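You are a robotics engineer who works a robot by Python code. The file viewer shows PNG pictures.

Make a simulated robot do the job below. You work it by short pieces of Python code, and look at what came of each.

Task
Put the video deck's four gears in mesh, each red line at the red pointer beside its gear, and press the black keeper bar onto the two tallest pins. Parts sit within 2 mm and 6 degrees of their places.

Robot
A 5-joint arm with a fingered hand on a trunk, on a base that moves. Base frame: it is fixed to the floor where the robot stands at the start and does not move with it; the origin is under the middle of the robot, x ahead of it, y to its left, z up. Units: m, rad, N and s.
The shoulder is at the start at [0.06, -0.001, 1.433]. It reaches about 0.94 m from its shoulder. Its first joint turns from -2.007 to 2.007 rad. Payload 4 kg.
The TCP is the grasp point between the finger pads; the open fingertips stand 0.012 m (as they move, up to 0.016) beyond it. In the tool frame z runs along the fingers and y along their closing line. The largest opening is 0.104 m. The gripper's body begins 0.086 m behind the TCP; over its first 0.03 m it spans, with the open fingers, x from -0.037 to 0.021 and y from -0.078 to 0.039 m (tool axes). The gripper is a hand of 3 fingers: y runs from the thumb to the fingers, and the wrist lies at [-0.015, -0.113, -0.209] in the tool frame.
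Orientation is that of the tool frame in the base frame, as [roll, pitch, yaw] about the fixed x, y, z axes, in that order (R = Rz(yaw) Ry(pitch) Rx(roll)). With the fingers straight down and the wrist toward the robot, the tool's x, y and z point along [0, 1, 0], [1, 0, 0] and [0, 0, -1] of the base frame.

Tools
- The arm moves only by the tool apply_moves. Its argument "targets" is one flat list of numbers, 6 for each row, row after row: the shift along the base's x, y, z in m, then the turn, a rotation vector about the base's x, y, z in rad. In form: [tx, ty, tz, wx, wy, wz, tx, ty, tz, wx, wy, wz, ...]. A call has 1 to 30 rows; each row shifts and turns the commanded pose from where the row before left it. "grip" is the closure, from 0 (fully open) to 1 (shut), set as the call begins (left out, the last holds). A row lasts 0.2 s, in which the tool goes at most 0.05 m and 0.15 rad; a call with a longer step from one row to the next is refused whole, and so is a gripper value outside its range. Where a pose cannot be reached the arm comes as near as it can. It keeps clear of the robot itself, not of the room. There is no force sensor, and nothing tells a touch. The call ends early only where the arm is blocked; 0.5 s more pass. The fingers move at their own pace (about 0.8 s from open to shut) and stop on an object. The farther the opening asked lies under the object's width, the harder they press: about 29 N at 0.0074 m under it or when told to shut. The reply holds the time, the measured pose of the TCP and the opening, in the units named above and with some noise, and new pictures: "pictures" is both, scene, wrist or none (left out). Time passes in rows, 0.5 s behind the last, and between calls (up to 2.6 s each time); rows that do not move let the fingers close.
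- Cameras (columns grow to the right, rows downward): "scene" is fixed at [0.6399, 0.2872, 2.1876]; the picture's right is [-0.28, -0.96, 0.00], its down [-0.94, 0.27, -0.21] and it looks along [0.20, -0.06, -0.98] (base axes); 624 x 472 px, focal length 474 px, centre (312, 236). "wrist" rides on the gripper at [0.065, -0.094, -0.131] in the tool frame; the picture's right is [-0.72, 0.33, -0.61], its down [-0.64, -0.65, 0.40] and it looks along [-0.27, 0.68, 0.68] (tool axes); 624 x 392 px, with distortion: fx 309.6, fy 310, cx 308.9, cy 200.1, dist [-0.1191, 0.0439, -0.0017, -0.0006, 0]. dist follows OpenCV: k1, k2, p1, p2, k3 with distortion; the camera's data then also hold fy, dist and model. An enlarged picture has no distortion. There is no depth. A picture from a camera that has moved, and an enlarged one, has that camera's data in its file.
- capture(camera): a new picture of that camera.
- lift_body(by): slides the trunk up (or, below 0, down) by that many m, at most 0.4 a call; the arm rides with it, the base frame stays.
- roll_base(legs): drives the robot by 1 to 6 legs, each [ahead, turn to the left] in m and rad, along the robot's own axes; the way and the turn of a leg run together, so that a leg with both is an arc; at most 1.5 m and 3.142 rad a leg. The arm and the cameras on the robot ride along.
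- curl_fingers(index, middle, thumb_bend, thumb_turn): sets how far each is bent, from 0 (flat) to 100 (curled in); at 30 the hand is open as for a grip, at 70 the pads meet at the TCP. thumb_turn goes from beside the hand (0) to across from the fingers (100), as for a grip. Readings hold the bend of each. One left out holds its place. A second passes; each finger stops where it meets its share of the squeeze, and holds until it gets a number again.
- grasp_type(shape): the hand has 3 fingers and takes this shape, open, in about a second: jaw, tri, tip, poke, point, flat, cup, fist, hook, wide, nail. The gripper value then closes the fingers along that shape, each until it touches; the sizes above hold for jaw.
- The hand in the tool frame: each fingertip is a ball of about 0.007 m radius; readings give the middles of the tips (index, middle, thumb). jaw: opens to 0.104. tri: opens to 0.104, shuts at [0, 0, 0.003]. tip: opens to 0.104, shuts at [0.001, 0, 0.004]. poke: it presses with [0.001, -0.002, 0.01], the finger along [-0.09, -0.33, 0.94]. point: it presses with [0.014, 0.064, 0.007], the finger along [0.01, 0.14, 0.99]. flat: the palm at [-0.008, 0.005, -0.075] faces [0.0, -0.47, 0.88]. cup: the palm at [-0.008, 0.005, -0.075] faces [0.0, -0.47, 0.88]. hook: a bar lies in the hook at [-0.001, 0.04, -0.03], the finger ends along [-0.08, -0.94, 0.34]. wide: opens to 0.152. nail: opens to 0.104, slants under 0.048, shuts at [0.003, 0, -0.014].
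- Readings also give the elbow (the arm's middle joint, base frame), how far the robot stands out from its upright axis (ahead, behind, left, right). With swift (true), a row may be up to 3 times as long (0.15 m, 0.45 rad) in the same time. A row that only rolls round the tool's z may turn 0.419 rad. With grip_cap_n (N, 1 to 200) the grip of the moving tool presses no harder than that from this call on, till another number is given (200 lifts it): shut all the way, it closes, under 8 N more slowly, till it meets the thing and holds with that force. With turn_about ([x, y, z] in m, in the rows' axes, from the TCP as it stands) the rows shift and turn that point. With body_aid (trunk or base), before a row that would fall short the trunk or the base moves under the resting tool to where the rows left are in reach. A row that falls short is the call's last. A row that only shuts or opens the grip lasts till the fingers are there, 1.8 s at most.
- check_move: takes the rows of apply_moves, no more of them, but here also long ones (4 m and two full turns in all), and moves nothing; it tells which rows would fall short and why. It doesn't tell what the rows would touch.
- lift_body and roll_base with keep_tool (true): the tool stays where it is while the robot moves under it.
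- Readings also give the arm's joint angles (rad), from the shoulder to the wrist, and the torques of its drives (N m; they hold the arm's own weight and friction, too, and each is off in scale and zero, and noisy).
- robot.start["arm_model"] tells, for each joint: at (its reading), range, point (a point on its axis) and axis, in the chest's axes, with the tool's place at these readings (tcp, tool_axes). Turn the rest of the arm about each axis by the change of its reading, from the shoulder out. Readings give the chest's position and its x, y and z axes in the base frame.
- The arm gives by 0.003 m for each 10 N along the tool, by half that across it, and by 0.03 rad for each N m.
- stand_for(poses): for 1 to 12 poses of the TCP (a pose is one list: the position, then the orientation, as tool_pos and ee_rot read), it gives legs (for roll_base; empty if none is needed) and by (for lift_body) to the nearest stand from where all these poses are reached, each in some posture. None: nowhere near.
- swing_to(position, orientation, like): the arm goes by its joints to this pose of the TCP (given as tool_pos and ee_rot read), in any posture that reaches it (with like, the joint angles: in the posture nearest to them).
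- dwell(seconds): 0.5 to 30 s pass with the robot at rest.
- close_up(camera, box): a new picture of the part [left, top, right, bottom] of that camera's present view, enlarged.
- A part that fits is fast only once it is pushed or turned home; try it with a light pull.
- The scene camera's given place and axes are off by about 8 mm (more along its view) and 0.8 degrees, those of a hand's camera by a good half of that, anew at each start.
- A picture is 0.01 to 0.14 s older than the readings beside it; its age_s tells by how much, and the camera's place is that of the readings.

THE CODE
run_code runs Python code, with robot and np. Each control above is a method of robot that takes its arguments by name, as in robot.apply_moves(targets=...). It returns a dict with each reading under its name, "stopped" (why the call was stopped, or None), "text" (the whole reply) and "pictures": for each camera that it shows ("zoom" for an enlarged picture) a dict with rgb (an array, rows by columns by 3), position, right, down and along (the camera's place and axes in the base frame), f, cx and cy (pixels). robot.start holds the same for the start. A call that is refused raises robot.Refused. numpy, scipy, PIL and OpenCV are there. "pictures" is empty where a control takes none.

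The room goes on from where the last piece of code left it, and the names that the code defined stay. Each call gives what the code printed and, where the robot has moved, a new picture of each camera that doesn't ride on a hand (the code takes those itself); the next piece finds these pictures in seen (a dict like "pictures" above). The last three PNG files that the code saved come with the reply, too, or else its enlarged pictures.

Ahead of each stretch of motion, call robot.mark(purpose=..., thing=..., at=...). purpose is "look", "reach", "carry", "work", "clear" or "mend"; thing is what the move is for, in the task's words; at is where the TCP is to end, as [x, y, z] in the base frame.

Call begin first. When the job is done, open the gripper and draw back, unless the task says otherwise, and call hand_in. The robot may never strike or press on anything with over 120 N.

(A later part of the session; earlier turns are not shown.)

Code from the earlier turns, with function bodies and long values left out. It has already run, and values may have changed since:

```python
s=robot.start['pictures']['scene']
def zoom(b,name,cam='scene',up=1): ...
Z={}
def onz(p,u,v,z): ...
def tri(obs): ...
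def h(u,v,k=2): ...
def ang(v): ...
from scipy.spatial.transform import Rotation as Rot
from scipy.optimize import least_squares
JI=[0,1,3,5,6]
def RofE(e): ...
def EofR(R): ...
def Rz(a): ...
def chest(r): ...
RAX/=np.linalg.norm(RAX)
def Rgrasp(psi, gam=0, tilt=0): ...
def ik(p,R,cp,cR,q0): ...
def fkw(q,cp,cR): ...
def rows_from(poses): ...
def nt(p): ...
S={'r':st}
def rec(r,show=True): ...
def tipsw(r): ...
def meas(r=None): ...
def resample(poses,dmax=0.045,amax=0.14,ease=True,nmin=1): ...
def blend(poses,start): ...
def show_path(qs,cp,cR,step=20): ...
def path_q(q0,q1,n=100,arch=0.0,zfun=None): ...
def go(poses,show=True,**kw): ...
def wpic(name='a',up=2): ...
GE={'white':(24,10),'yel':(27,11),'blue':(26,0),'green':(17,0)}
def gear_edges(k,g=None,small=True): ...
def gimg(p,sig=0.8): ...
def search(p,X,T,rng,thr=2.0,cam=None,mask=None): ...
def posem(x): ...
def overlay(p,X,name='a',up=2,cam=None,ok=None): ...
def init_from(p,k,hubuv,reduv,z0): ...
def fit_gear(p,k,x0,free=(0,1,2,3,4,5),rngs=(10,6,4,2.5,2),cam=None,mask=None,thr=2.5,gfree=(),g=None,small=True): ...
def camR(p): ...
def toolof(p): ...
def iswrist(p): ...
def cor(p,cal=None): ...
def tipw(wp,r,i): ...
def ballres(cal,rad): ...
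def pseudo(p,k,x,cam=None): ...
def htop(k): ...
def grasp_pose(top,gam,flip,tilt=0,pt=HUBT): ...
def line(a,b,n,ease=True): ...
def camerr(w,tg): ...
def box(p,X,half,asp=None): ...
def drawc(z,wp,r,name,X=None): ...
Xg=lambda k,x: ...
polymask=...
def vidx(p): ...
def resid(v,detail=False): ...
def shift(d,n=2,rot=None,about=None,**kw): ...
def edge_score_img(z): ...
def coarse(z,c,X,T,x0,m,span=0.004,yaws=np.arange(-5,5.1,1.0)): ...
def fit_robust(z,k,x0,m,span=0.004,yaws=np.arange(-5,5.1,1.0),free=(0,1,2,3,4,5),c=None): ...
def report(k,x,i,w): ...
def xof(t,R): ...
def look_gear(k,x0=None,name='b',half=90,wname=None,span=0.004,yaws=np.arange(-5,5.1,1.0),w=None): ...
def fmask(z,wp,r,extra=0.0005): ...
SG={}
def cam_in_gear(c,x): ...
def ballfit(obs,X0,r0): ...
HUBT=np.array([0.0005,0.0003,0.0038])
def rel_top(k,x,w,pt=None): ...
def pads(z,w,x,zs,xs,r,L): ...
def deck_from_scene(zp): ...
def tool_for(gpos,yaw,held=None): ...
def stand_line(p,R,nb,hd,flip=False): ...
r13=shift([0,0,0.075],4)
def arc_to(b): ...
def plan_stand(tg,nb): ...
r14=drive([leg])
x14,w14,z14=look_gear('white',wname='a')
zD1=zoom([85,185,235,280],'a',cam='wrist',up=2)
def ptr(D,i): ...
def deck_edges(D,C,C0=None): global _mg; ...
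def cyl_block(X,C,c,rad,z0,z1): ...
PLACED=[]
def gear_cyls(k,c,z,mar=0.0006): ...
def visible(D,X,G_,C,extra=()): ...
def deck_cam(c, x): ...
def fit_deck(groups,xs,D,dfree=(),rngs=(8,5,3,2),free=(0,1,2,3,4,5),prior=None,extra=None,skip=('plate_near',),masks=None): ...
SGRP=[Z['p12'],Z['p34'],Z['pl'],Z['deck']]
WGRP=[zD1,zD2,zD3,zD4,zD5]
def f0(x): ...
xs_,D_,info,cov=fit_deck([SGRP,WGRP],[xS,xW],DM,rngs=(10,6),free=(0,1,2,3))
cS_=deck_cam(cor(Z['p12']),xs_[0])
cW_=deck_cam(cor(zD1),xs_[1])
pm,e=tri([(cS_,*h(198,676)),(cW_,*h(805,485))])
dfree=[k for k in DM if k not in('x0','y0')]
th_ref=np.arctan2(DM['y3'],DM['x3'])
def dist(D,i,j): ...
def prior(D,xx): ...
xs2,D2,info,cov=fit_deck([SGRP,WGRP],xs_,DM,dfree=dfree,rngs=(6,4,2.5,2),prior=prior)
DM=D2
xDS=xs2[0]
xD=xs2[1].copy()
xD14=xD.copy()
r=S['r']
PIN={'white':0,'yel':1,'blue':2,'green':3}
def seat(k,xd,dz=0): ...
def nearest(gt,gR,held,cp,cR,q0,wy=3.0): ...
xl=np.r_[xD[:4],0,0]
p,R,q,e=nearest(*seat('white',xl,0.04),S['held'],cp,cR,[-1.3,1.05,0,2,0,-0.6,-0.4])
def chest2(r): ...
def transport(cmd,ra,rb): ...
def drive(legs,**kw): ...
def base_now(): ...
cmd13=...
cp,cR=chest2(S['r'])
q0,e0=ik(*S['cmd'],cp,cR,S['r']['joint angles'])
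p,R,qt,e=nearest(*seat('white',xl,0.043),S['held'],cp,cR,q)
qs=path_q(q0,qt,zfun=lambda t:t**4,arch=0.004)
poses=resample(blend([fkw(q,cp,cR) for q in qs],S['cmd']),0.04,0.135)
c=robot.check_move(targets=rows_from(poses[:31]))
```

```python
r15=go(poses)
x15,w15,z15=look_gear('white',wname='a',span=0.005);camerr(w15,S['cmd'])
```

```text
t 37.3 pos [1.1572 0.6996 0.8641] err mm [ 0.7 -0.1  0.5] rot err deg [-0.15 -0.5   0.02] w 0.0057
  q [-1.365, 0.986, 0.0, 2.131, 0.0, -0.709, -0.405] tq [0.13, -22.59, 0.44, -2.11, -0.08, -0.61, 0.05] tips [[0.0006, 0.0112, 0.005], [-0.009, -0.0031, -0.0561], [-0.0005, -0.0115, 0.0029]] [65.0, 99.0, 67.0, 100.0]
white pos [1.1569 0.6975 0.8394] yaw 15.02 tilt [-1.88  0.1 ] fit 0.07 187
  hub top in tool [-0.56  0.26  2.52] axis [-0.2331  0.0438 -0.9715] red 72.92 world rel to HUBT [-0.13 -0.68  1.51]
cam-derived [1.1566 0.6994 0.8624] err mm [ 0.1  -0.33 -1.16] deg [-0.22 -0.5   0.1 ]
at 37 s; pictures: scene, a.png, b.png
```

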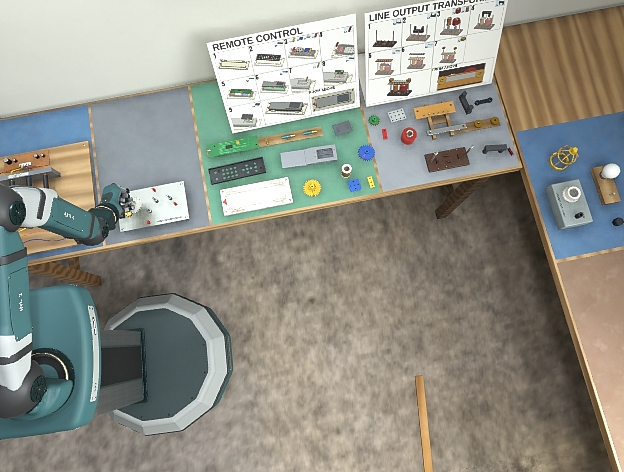

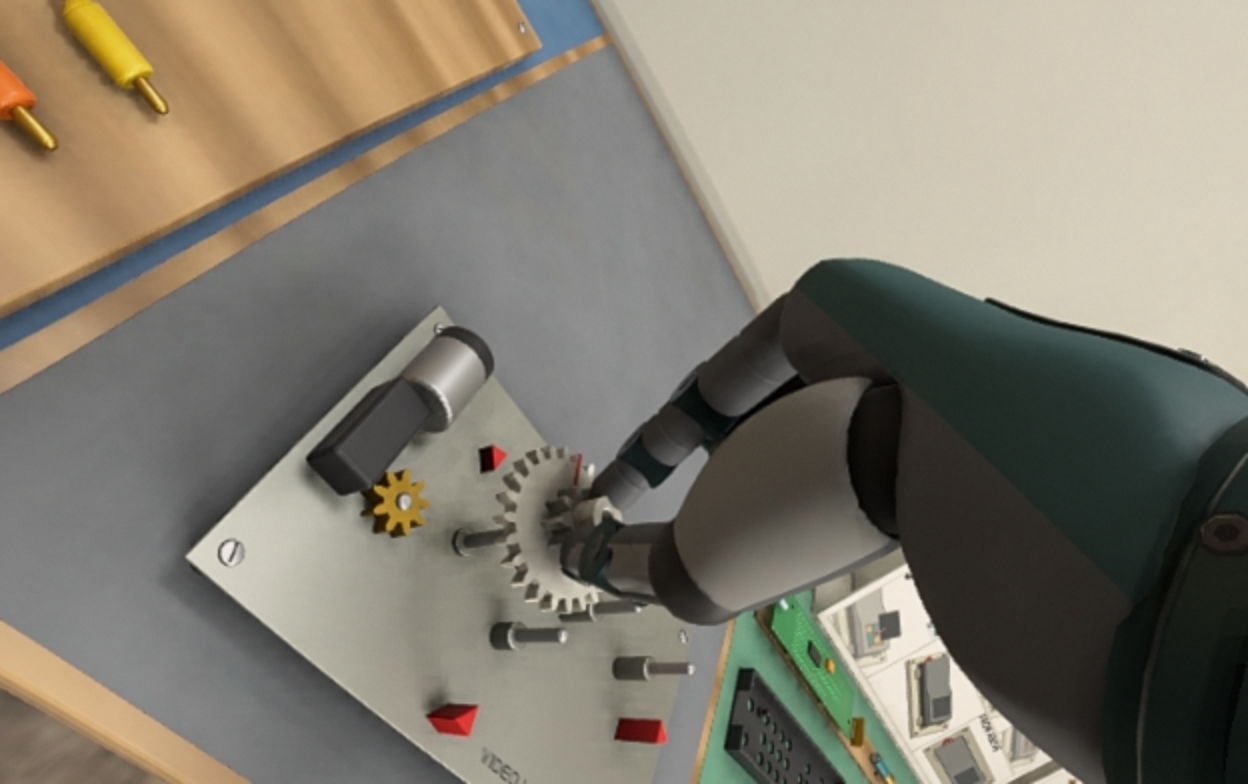

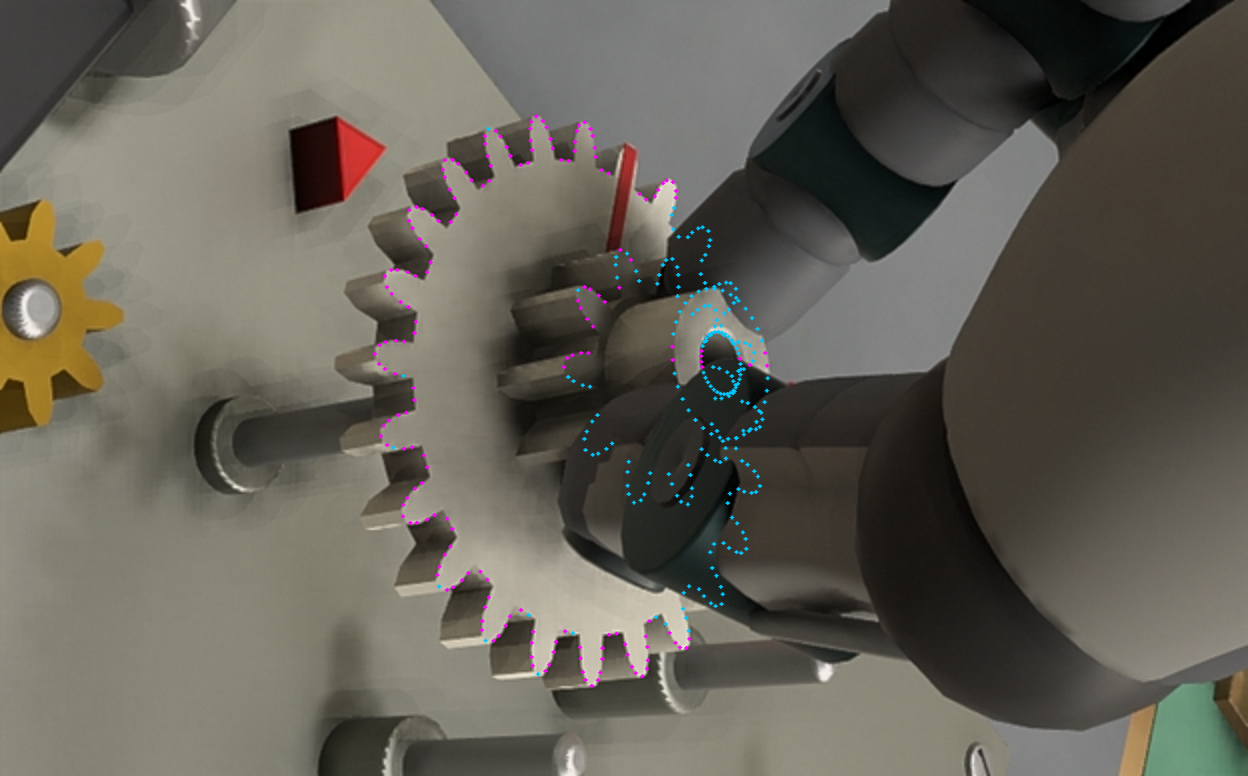

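```python
def inframe(xd,t,R):
    td,Rd=posem(xd);return Rd.T@(t-td),Rd.T@R
def look_deck(w,xd0,heldk=None,xg=None,name='a',centres=None,half=95,span=0.005):
    td,Rd=posem(xd0)
    centres=centres or [[-0.005,0.015,0.005],[-0.02,-0.06,0.01]]
    zs=[zoom(box(w,td+Rd@np.array(c_),half),None,cam='wrist') for c_ in centres]
    zw_=zoom(box(w,td+Rd@np.array([-0.005,-0.03,0.0]),200),None,cam='wrist');zs.append(zw_)
    masks=[fmask(z,w,S['r'],0.002) for z in zs]
    def extra_for(xd):
        ex=[]
        for k in PLACED: i=PIN[k];ex+=gear_cyls(k,np.array([DM[f'x{i}'],DM[f'y{i}']]),DM[f'hs{i}'])
        if heldk in GE:
            t,R=posem(xg);tl,_=inframe(xd,t,R);ex+=gear_cyls(heldk,tl[:2],tl[2],0.0015)
        elif heldk=='bar':
            t,R=posem(xg)
            for f in np.linspace(-0.0215,0.0215,7):
                tl,_=inframe(xd,t+R@[f,0,0],R);ex.append((tl[:2],0.0095,tl[2]-0.001,tl[2]+0.008))
        return ex
    c=cor(zw_);C0=deck_cam(c,xd0)['position'];X,T,G_=deck_edges(DM,C0);vis=visible(DM,X,G_,C0,extra_for(xd0))&(G_!='plate_near')
    xd=coarse(zw_,c,X[vis],T[vis],xd0,masks[-1],span,yaws=[-0.5,0,0.5])[0][1]
    xs,_,info,cov=fit_deck([zs],[xd],DM,rngs=(7,4),free=(0,1,2,3),extra=[extra_for(xd)],masks=[masks])
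    xs,_,info,cov=fit_deck([zs],xs,DM,rngs=(3,2,1.5),extra=[extra_for(xs[0])],masks=[masks]);xd=xs[0]
    if name: overlay(zw_,info[-1]['X'],name,cam=c,ok=info[-1]['ok'])
    print('deck',xd[:3].round(4),np.degrees(xd[3:]).round(2),[(round(float(i['med']),2),i['n'],len(i['ok'])) for i in info])
    DV.append((w,xd.copy()));return xd
DV=[(w14,xD14)]
def rel_seat(k,xg,xd):
    t,R=posem(xg);ts,Rs=seat(k,xd);e=np.degrees(Rot.from_matrix(R@Rs.T).as_rotvec());Rd=posem(xd)[1];d=Rd.T@(t-ts);dt=Rd.T@(t+R@[0,0,htop(k)]-ts)
    print(f'{k} vs seat: bottom',(d*1e3).round(2),'top',(dt*1e3).round(2),'rot',e.round(2));return d,e
xd15=look_deck(w15,xD,'white',x15);d,e=rel_seat('white',x15,xd15)
zS15=zoom([112,188,160,224],'c',up=2)
```

```text
deck [1.1576 0.6975 0.7941] [ 0.25 -0.08 -0.03] [(0.22, 191, 196), (0.23, 185, 187), (0.27, 296, 307)]
white vs seat: bottom [-0.7  -0.08 42.24] top [-0.65  0.58 63.03] rot [-1.8   0.13 -0.49]
at 37 s; pictures: a.png, c.png
```

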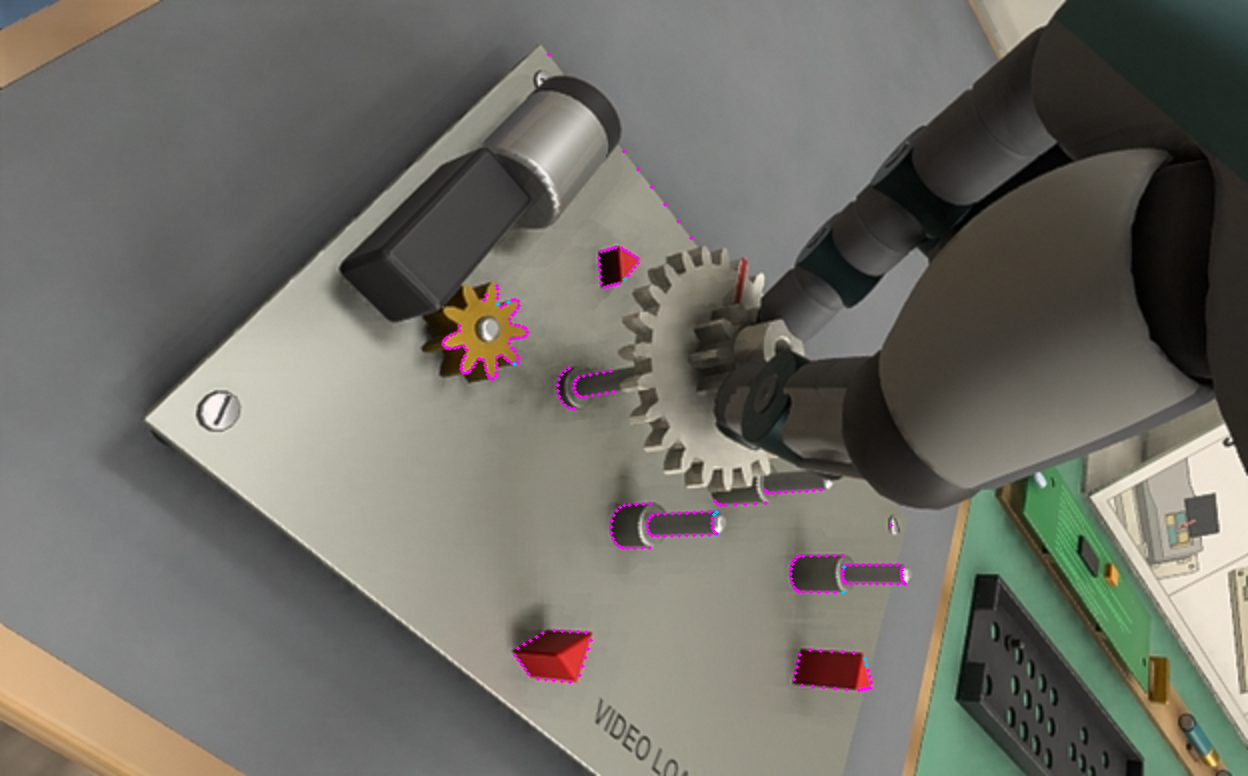

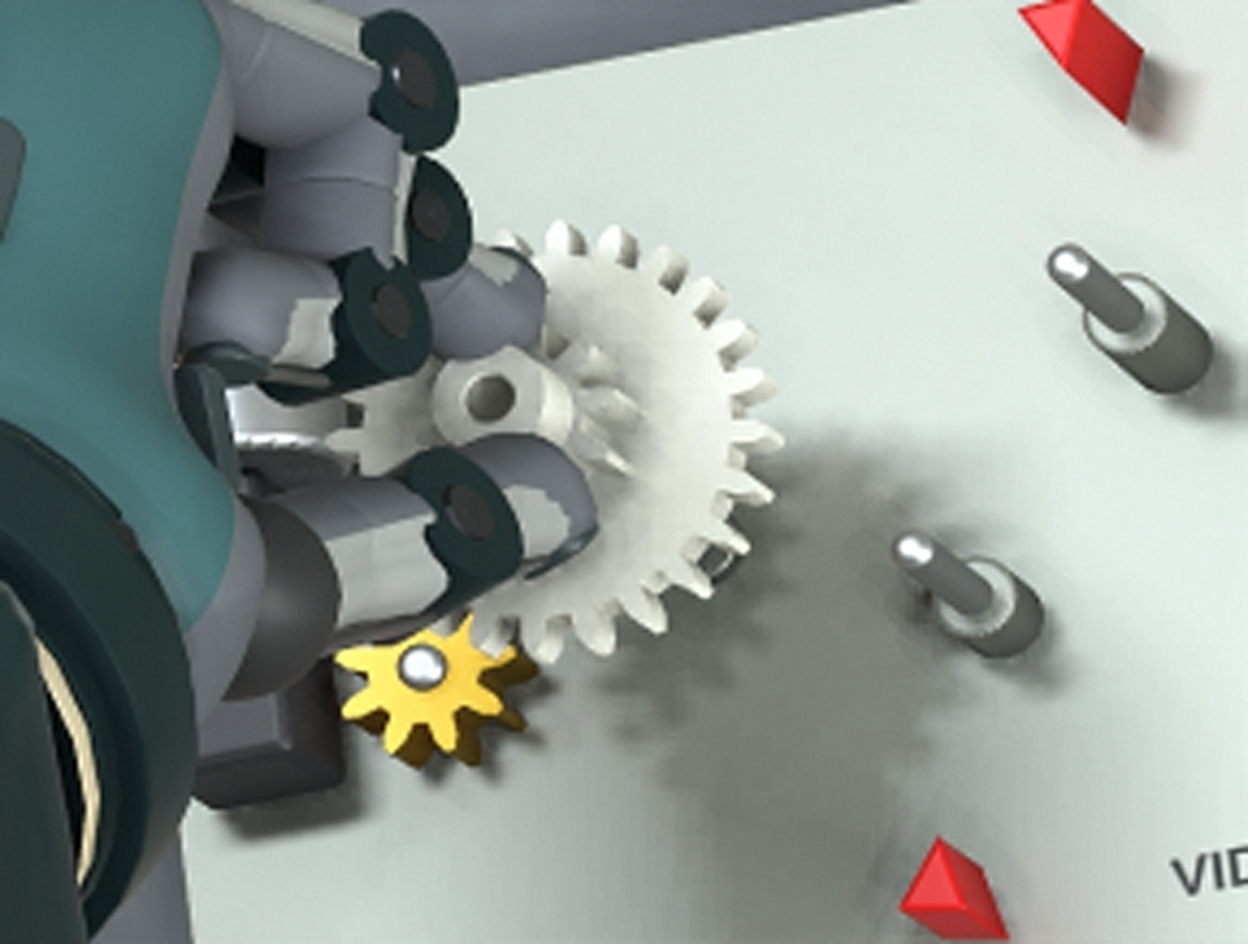

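```python
def scene_check(k,xg,xd,z,mask=None,name='c'):
    t,R=posem(xg);tl,Rl=inframe(xd,t,R);ts,Rs=posem(xDS);x0=xof(ts+Rs@tl,Rs@Rl);c=cor(z)
    x,i=fit_gear(z,k,x0,free=(0,1,3),rngs=(5,3,2),cam=c,mask=mask,small=False)
    if name: overlay(z,i['X'],name,cam=c,ok=i['ok'])
    print('scene minus wrist mm',((x-x0)[:2]*1e3).round(2),'yaw',np.degrees(x[3]-x0[3]).round(2),round(i['med'],2),i['n'])
scene_check('white',x15,xd15,zS15,polymask([[(0,0),(470,0),(550,270),(550,350),(430,370),(430,440),(560,430),(605,530),(520,590),(470,620),(330,660),(0,944)]]))
def roll_axis(): return S['cmd'][1]@RAX
def correct(d,yaw=0.0,n=3,about=None,tiltfix=None,**kw):
    """shift the held part's origin by d and turn it by yaw (deg), staying on poses the arm can take"""
    cp,cR=chest2(S['r']);held=S['held'];p,R=S['cmd'];gt=p+R@held[0]+np.array(d);gR=Rz(yaw)@R@held[1]
    if tiltfix is not None: gR=Rot.from_rotvec(np.radians([tiltfix[0],tiltfix[1],0])).as_matrix()@gR
    p2,R2,q,e=nearest(gt,gR,held,cp,cR,S['r']['joint angles'],wy=6)
    print('  plan q',q[JI].round(3),'left-over rot',e.round(2))
    return go(line((p,R),(p2,R2),n),**kw)
r16=correct([0.0007,0.0001,-0.0162],0.4,3)
def look_all(k,xd0,n1='b',n2='a',**kw):
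    x,w,z=look_gear(k,name=n1,span=0.003,yaws=np.arange(-3,3.1,1.0));xd=look_deck(w,xd0,k,x,name=n2,**kw);d,e=rel_seat(k,x,xd);return x,xd,d,e
x16,xd16,d,e=look_all('white',xd15)
```

```text
scene minus wrist mm [-0.17 -0.15] yaw 0.13 0.31 174
  plan q [-1.367  1.021  2.108 -0.711 -0.409] left-over rot [-0.1   0.04 -0.  ]
t 38.4 pos [1.1575 0.7007 0.8477] err mm [0.3 0.8 0.3] rot err deg [-0.22 -0.58 -0.02] w 0.0057
  q [-1.367, 1.035, 0.0, 2.103, 0.0, -0.731, -0.41] tq [0.29, -24.41, 0.23, -1.08, -0.07, -0.76, 0.02] tips [[0.0006, 0.0112, 0.005], [-0.009, -0.0031, -0.0561], [-0.0005, -0.0115, 0.0029]] [65.0, 99.0, 67.0, 100.0]
white pos [1.1552 0.6993 0.8231] yaw 15.29 tilt [-1.97  0.1 ] fit 0.09 188
  hub top in tool [-0.55  0.23  2.48] axis [-0.2343  0.0436 -0.9712] red 72.95 world rel to HUBT [-0.15 -0.65  1.55]
deck [1.1556 0.6991 0.7944] [ 0.06  0.1  -0.14] [(0.24, 132, 140), (0.21, 163, 169), (0.27, 256, 265)]
white vs seat: bottom [-0.33  0.29 25.72] top [-0.24  1.04 46.51] rot [-2.07  0.24 -0.03]
at 38 s; pictures: scene, c.png, b.png, a.png
```

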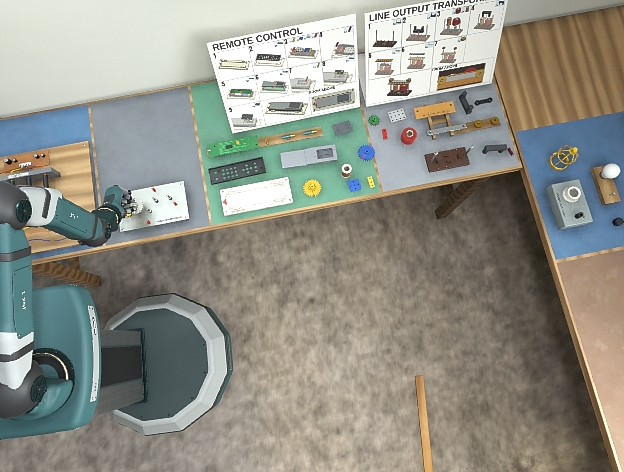

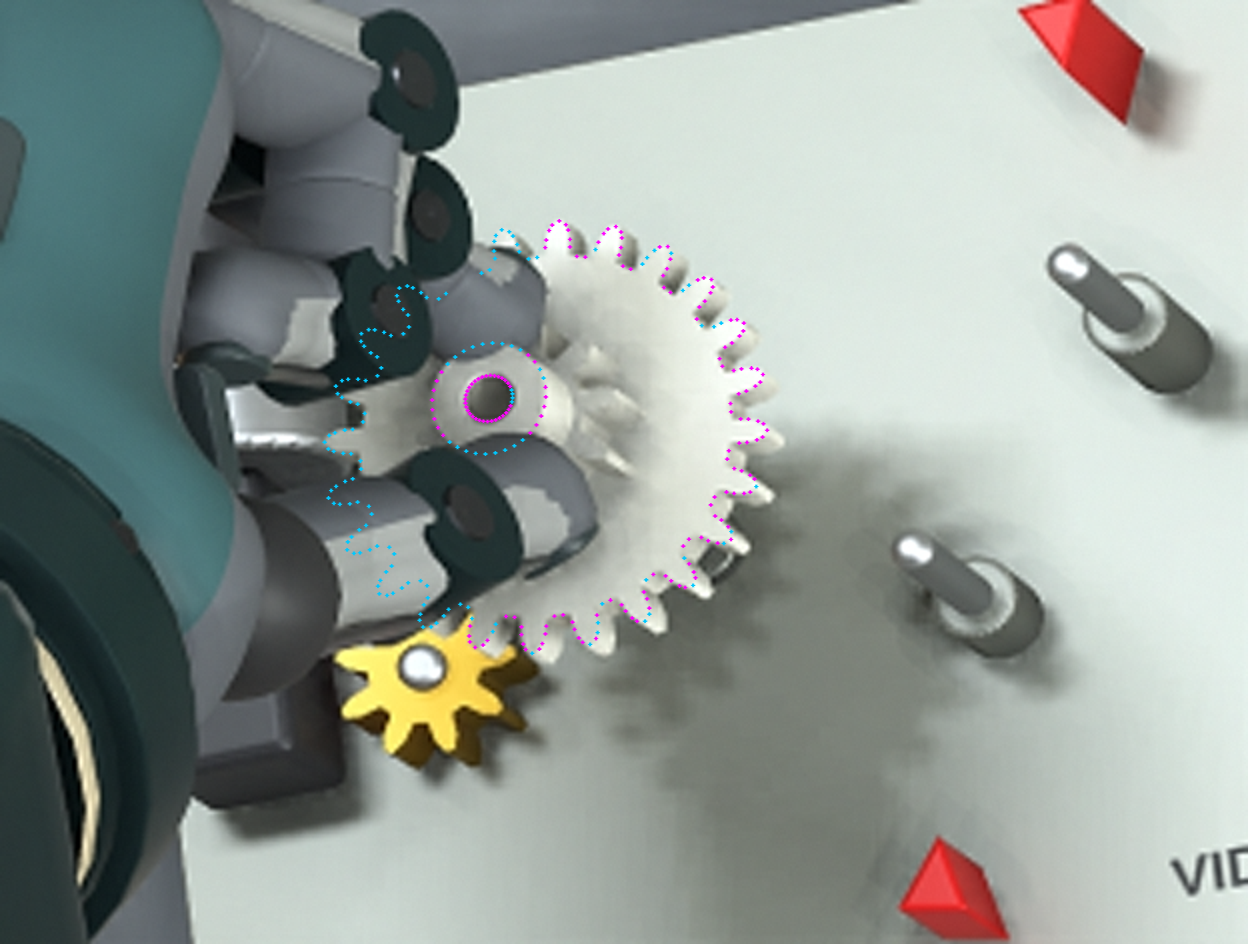

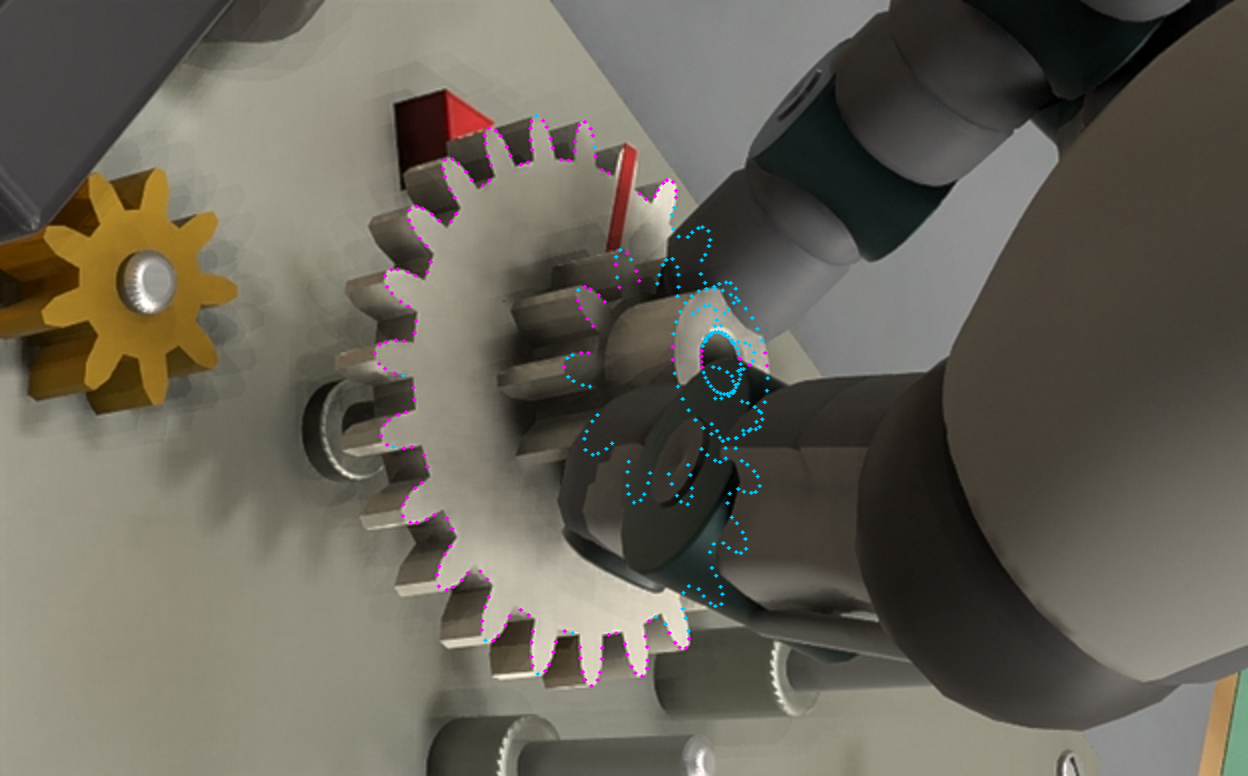

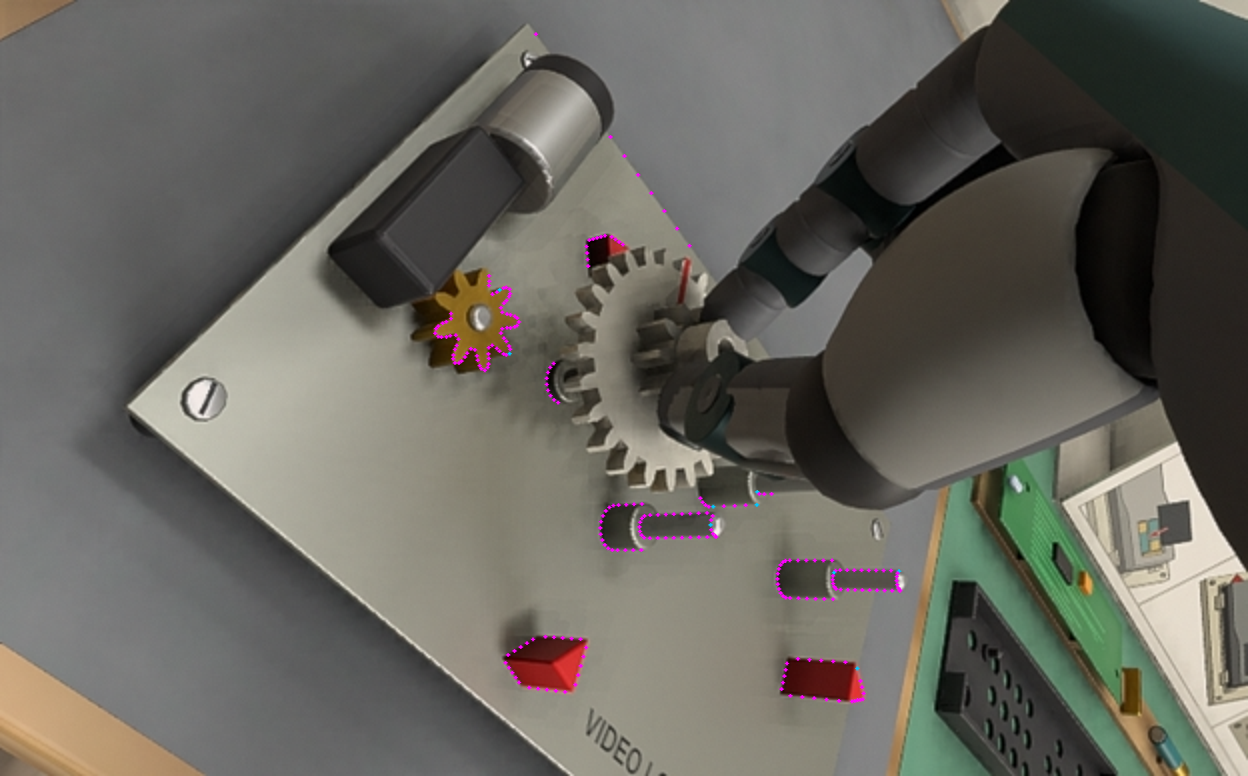

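```python
def offsets(ds,**kw):
    p,R=S['cmd'];return go([(p,R)]+[(p+np.array(d)*1e-3,R) for d in ds],**kw)
r17=offsets([[0.45,-0.3,-2],[0.45,-0.35,-5],[0.45,-0.5,-9],[0.45,-0.7,-13.5],[0.45,-0.8,-17]])
x17,xd17,d,e=look_all('white',xd16)
```

```text
t 39.6 pos [1.1569 0.6997 0.8289] err mm [-0.7  0.6 -1.5] rot err deg [-0.22 -0.58 -0.02] w 0.0057
  q [-1.367, 1.089, 0.0, 2.066, 0.0, -0.747, -0.41] tq [0.11, -23.93, 0.17, -1.36, -0.03, -0.73, -0.07] tips [[0.0006, 0.0112, 0.005], [-0.009, -0.0031, -0.0561], [-0.0005, -0.0115, 0.0029]] [65.0, 99.0, 67.0, 100.0]
white pos [1.1561 0.6985 0.8058] yaw 15.21 tilt [-2.71  0.16] fit 0.08 190
  hub top in tool [-0.66  0.23  2.42] axis [-0.2195  0.0451 -0.9746] red 72.84 world rel to HUBT [-0.16 -0.75  1.63]
deck [1.1563 0.6986 0.794 ] [ 0.11  0.07 -0.15] [(0.2, 106, 110), (0.24, 149, 161), (0.31, 231, 243)]
white vs seat: bottom [-0.22 -0.15  8.83] top [-0.11  0.86 29.61] rot [-2.79  0.3  -0.16]
at 40 s; pictures: scene, b.png, a.png
```

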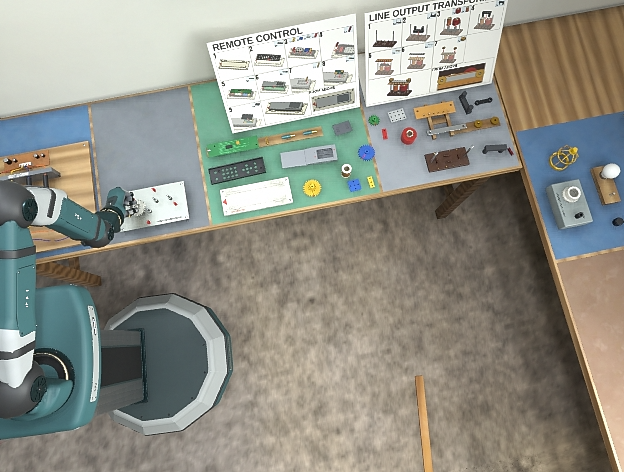

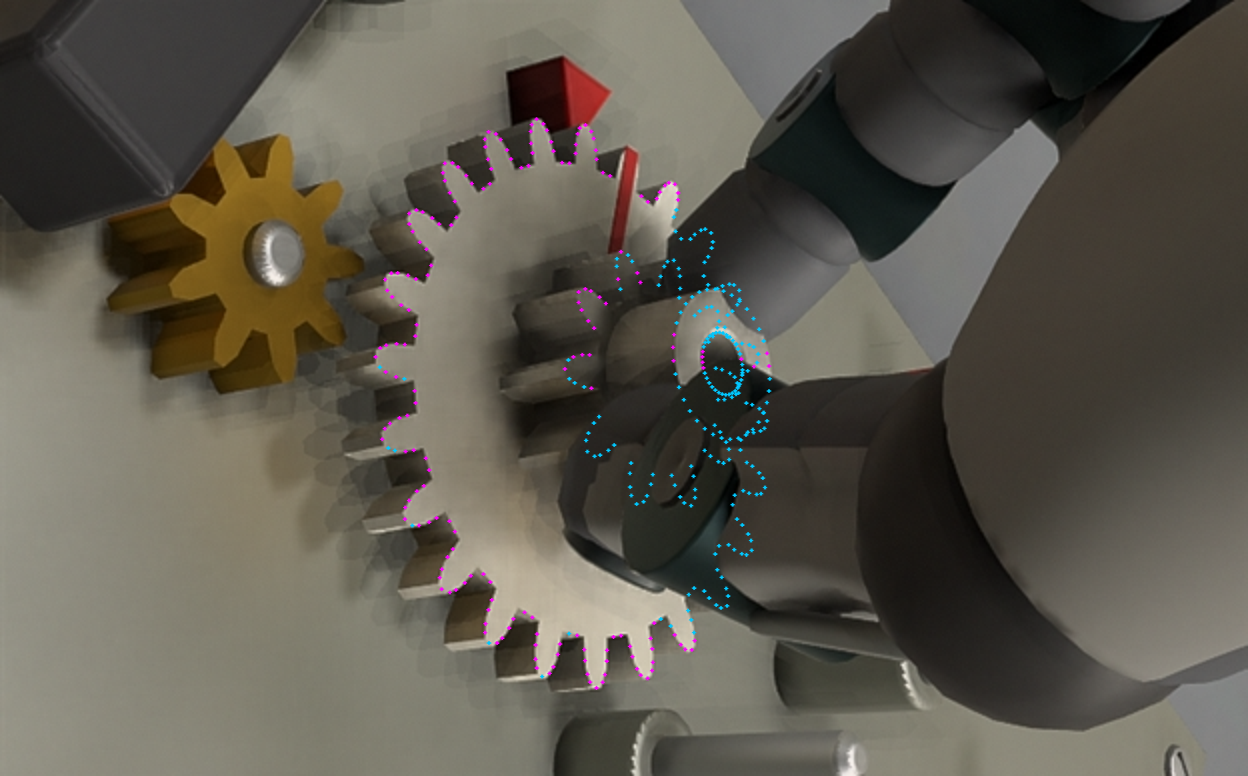

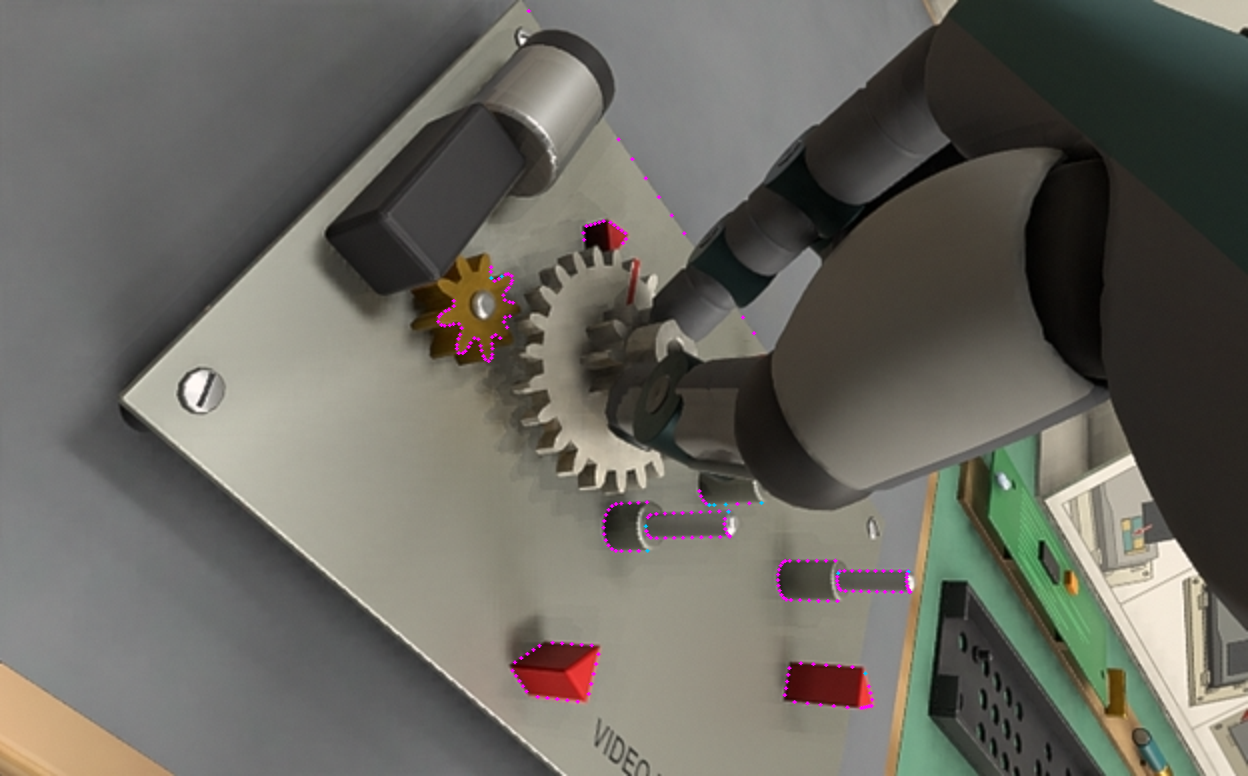

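```python
r18=offsets([[0.1,-0.6,-1.5],[0.1,-0.9,-4],[0.1,-0.9,-6.5],[0.1,-0.9,-8.8]])
x18,xd18,d,e=look_all('white',xd17)
```

```text
t 40.9 pos [1.1578 0.6992 0.8225] err mm [0.1 1.  0.9] rot err deg [-0.22 -0.58 -0.13] w 0.0058
  q [-1.365, 1.115, 0.0, 2.047, 0.0, -0.756, -0.412] tq [0.43, -23.33, 0.45, -1.66, -0.08, -0.59, -0.05] tips [[0.0009, 0.0103, 0.0038], [-0.009, -0.0031, -0.0561], [-0.0005, -0.0115, 0.0029]] [66.0, 99.0, 67.0, 100.0]
white pos [1.1574 0.6978 0.7979] yaw 15.19 tilt [-0.02 -0.16] fit 0.08 195
  hub top in tool [-0.56  0.05  2.08] axis [-0.2695  0.042  -0.9621] red 73.14 world rel to HUBT [-0.36 -0.55  1.93]
deck [1.1575 0.6978 0.7946] [ 0.16 -0.09 -0.17] [(0.17, 107, 112), (0.24, 145, 152), (0.35, 227, 245)]
white vs seat: bottom [-0.02 -0.03  0.27] top [-0.01 -0.05 21.07] rot [ 0.08  0.01 -0.23]
at 41 s; pictures: scene, b.png, a.png
```

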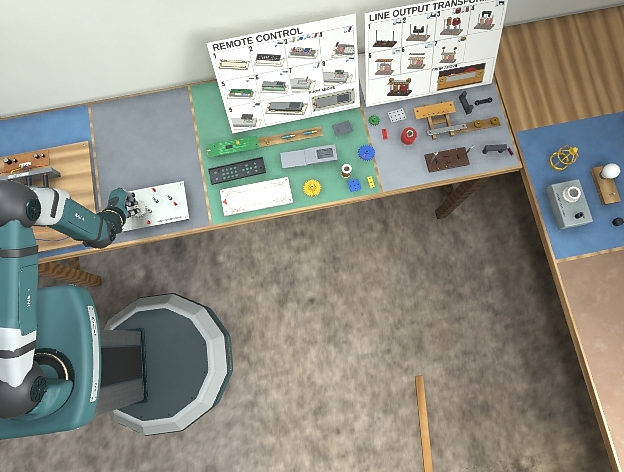

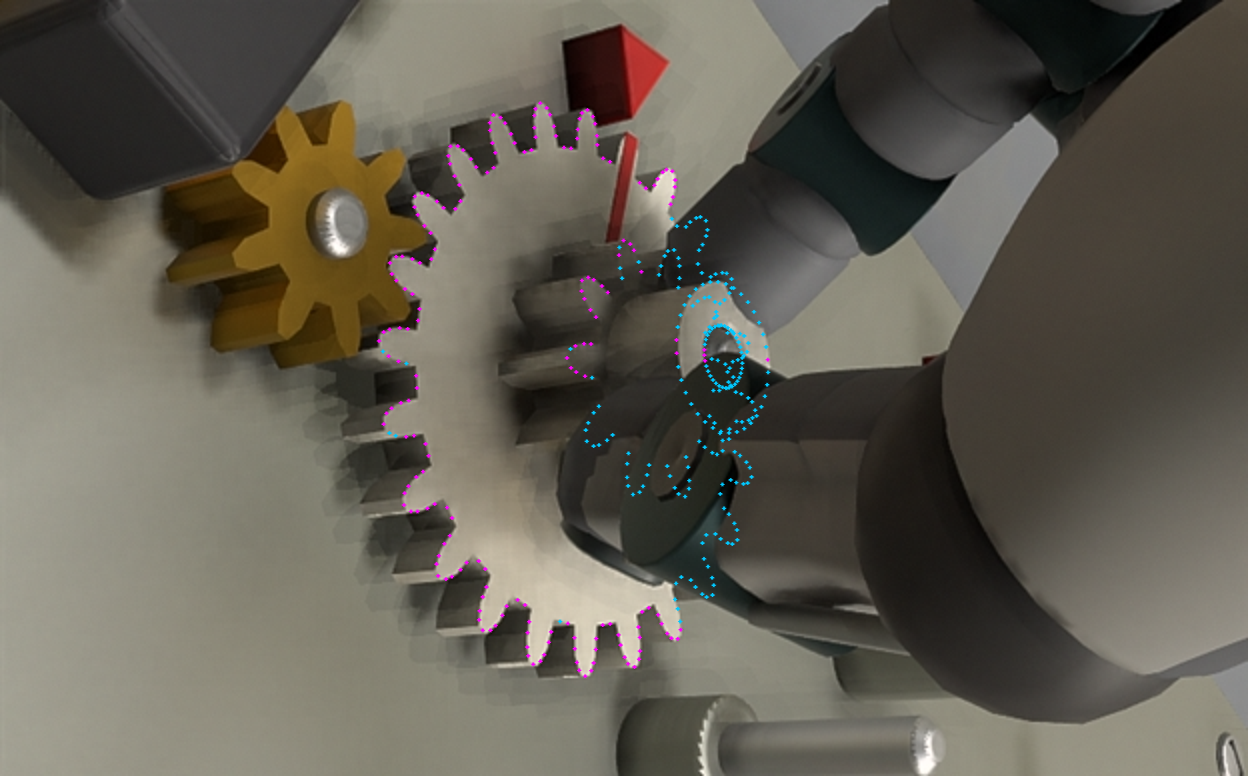

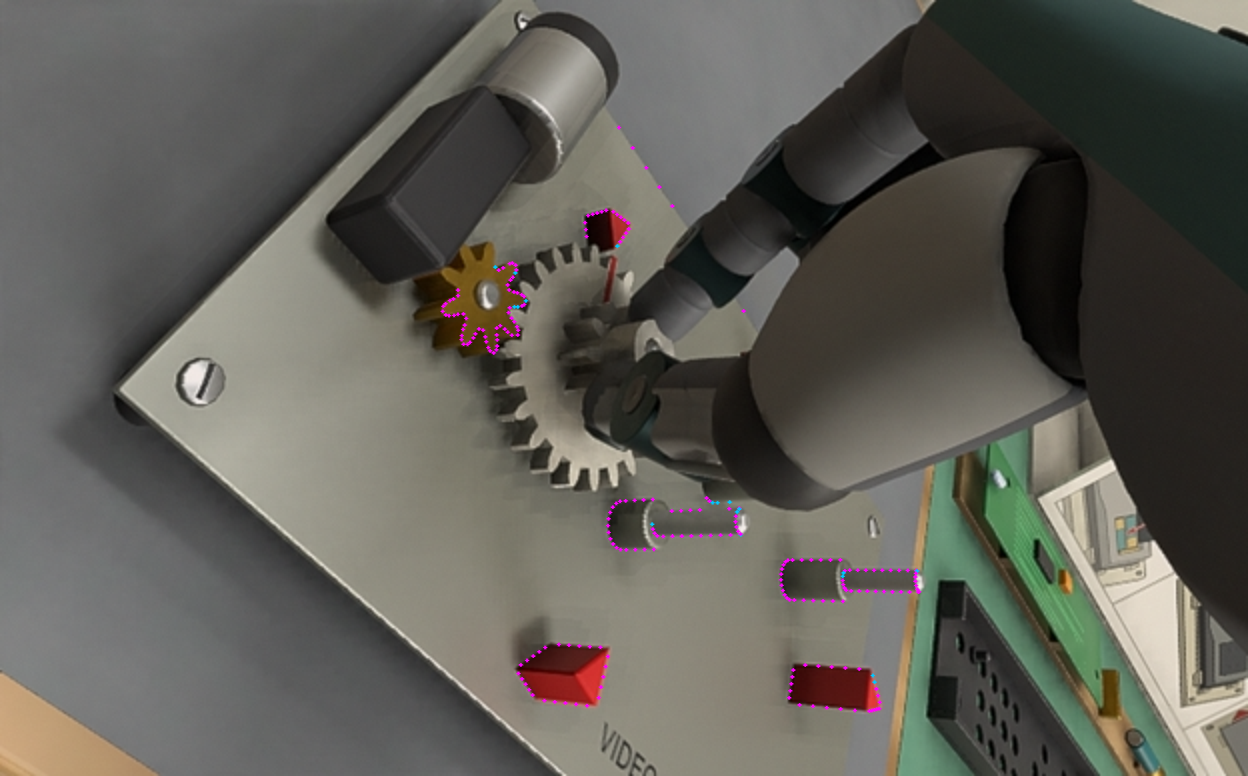

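```python
PLACED.append('white');xD=np.r_[np.mean([x[:3] for _,x in DV],0),np.mean([x[3] for _,x in DV]),0,0];print(xD)
ZT=0.7792
def pick_pose(k,x,psi,gam,dz=0.0):
    R=Rgrasp(psi,gam);return np.r_[x[:2],ZT+htop(k)+dz]-R@HUBT,R
def posture_for(tg,nb,q0):
    b,hd,leg=plan_stand(tg,nb);q,e=ik(*tg,np.r_[b,chest(S['r'])[0][2]],Rz(hd),q0);return b,hd,leg,q,e
xY=SG['yel'].copy();xY[2]=ZT
psiY=np.degrees(xY[3])+180/11-180;print(psiY)
tg=pick_pose('yel',xY,psiY,-10,0.065)
b,hd,leg,qY,e=posture_for(tg,0.635,S['r']['joint angles']);print(b,nt(b),hd,leg,qY,e)
cp,cR=chest2(S['r']);p,R=S['cmd'];up=(p+[0,0,0.022],R);q0,_=ik(*up,cp,cR,S['r']['joint angles'])
qs=path_q(q0,qY,zfun=lambda t:1-(1-t)**2);show_path(qs,cp,cR,25)
poses=[(p,R),(p,R),(p,R),(p+[0,0,0.006],R)]+resample(blend([fkw(q,cp,cR) for q in qs],up),0.035,0.1);print(len(poses))
print(robot.check_move(targets=rows_from(poses))['text'])
robot.mark(purpose='clear',thing='white gear',at=[float(x) for x in poses[-1][0]])
r19=go(poses,grip=0.78)
w19=wpic('a')
```

```text
[1.15674148 0.69824485 0.79433618 0.00276009 0.         0.        ]
8.809096929801456
[0.65836314 0.25216394] [0.635      0.30627387] -91.5341980814074 [0.6744113754867486, 0.12096102091276144] [-1.52488659  0.92073823  0.          2.27668881  0.         -0.7217017  -0.28508322] 3.913980390263406e-06
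tcp [1.095 0.793 0.844] wrist [0.973 0.827 1.045] elbow [0.933 0.838 1.4  ] cam [0.993 0.884 0.949] [-1.36  1.03  2.1  -0.71 -0.41]
tcp [1.087 0.815 0.855] wrist [0.966 0.843 1.058] elbow [0.93  0.851 1.413] cam [0.984 0.903 0.964] [-1.4   0.99  2.15 -0.71 -0.38]
tcp [1.078 0.837 0.863] wrist [0.959 0.858 1.068] elbow [0.927 0.864 1.423] cam [0.975 0.921 0.974] [-1.44  0.96  2.2  -0.71 -0.35]
tcp [1.068 0.858 0.867] wrist [0.951 0.873 1.074] elbow [0.926 0.877 1.43 ] cam [0.965 0.938 0.982] [-1.48  0.93  2.24 -0.71 -0.32]
tcp [1.057 0.878 0.869] wrist [0.942 0.887 1.078] elbow [0.925 0.888 1.434] cam [0.954 0.954 0.987] [-1.52  0.92  2.28 -0.72 -0.29]
10
every row is in reach
fingertips at the last pose, as now bent (base frame): [[1.138, 0.788, 0.864], [1.123, 0.788, 0.925], [1.115, 0.786, 0.865]]
t 43.7 pos [1.1264 0.7866 0.8696] err mm [-0.7 -0.4  0.8] rot err deg [-0.29 -0.61  0.13] w 0.0242
  q [-1.522, 0.935, 0.0, 2.274, 0.0, -0.745, -0.291] tq [-0.24, -21.82, 0.34, -0.97, -0.05, -0.54, -0.02] tips [[-0.0001, 0.0186, 0.0041], [-0.0083, -0.0039, -0.047], [-0.0005, -0.0196, 0.0028]] [60.0, 93.0, 60.0, 100.0]
at 44 s; pictures: scene, a.png
```

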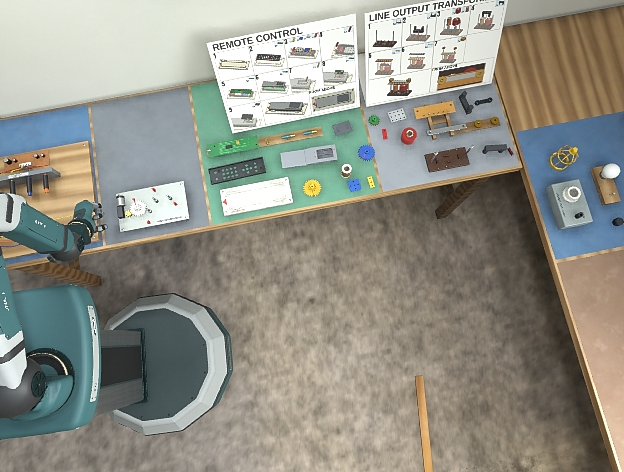

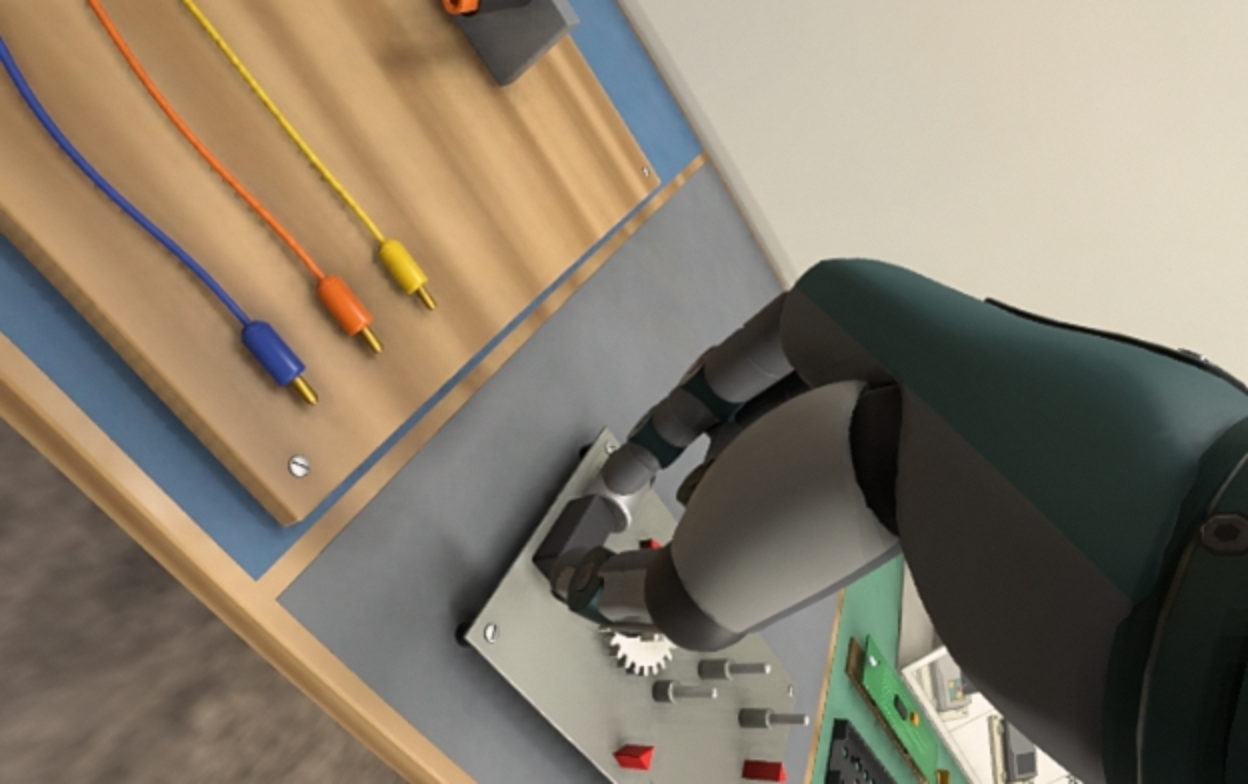

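```python
def scene_seat(k,z=None,name='c',mask=None,free=(0,1,3)):
    ts,Rs=seat(k,xDS);x0=xof(ts,Rs)
    z=z or zoom(box(s,ts+[0,0,0.01],20),None);c=cor(z)
    x,i=fit_gear(z,k,x0,free=free,rngs=(6,4,2.5,2),cam=c,mask=mask)
    if name: overlay(z,i['X'],name,cam=c,ok=i['ok'])
    print(k,'scene vs seat mm',((x-x0)[:3]*1e3).round(2),'yaw',np.degrees(x[3]-x0[3]).round(2),round(i['med'],2),i['n']);return np.degrees(x[3]-x0[3])
yawW=scene_seat('white')
b,hd,leg=plan_stand(tg,0.635);print(leg)
robot.mark(purpose='reach',thing='yellow gear',at=[float(x) for x in tg[0]-[0,0,0.065]])
r20=drive([leg])
x20,w20,z20=look_gear('yel',xY,half=70,wname='a',span=0.008,yaws=np.arange(-3,3.1,1.0))
```

```text
white scene vs seat mm [ 0.15 -0.27  0.  ] yaw -0.08 0.22 379
[0.67432307802177, 0.12034383700468348]
t 47.5 base [0.658  0.2601] -91.59 nt [0.634  0.3142] stopped None tool [1.0811, 0.1725, 0.8675] cmd [1.0812 0.1737 0.8688] chest z [0.0002, 0.0003, 1.0]
yel pos [1.0807 0.1675 0.7801] yaw 172.54 tilt [-0.07 -0.04] fit 0.09 415
  hub top in tool [ 6.54 -1.31 67.8 ] axis [-0.1783  0.008  -0.984 ] red -73.99 world rel to HUBT [ -0.19  -5.65 -64.06]
at 47 s; pictures: scene, c.png, a.png, b.png
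```

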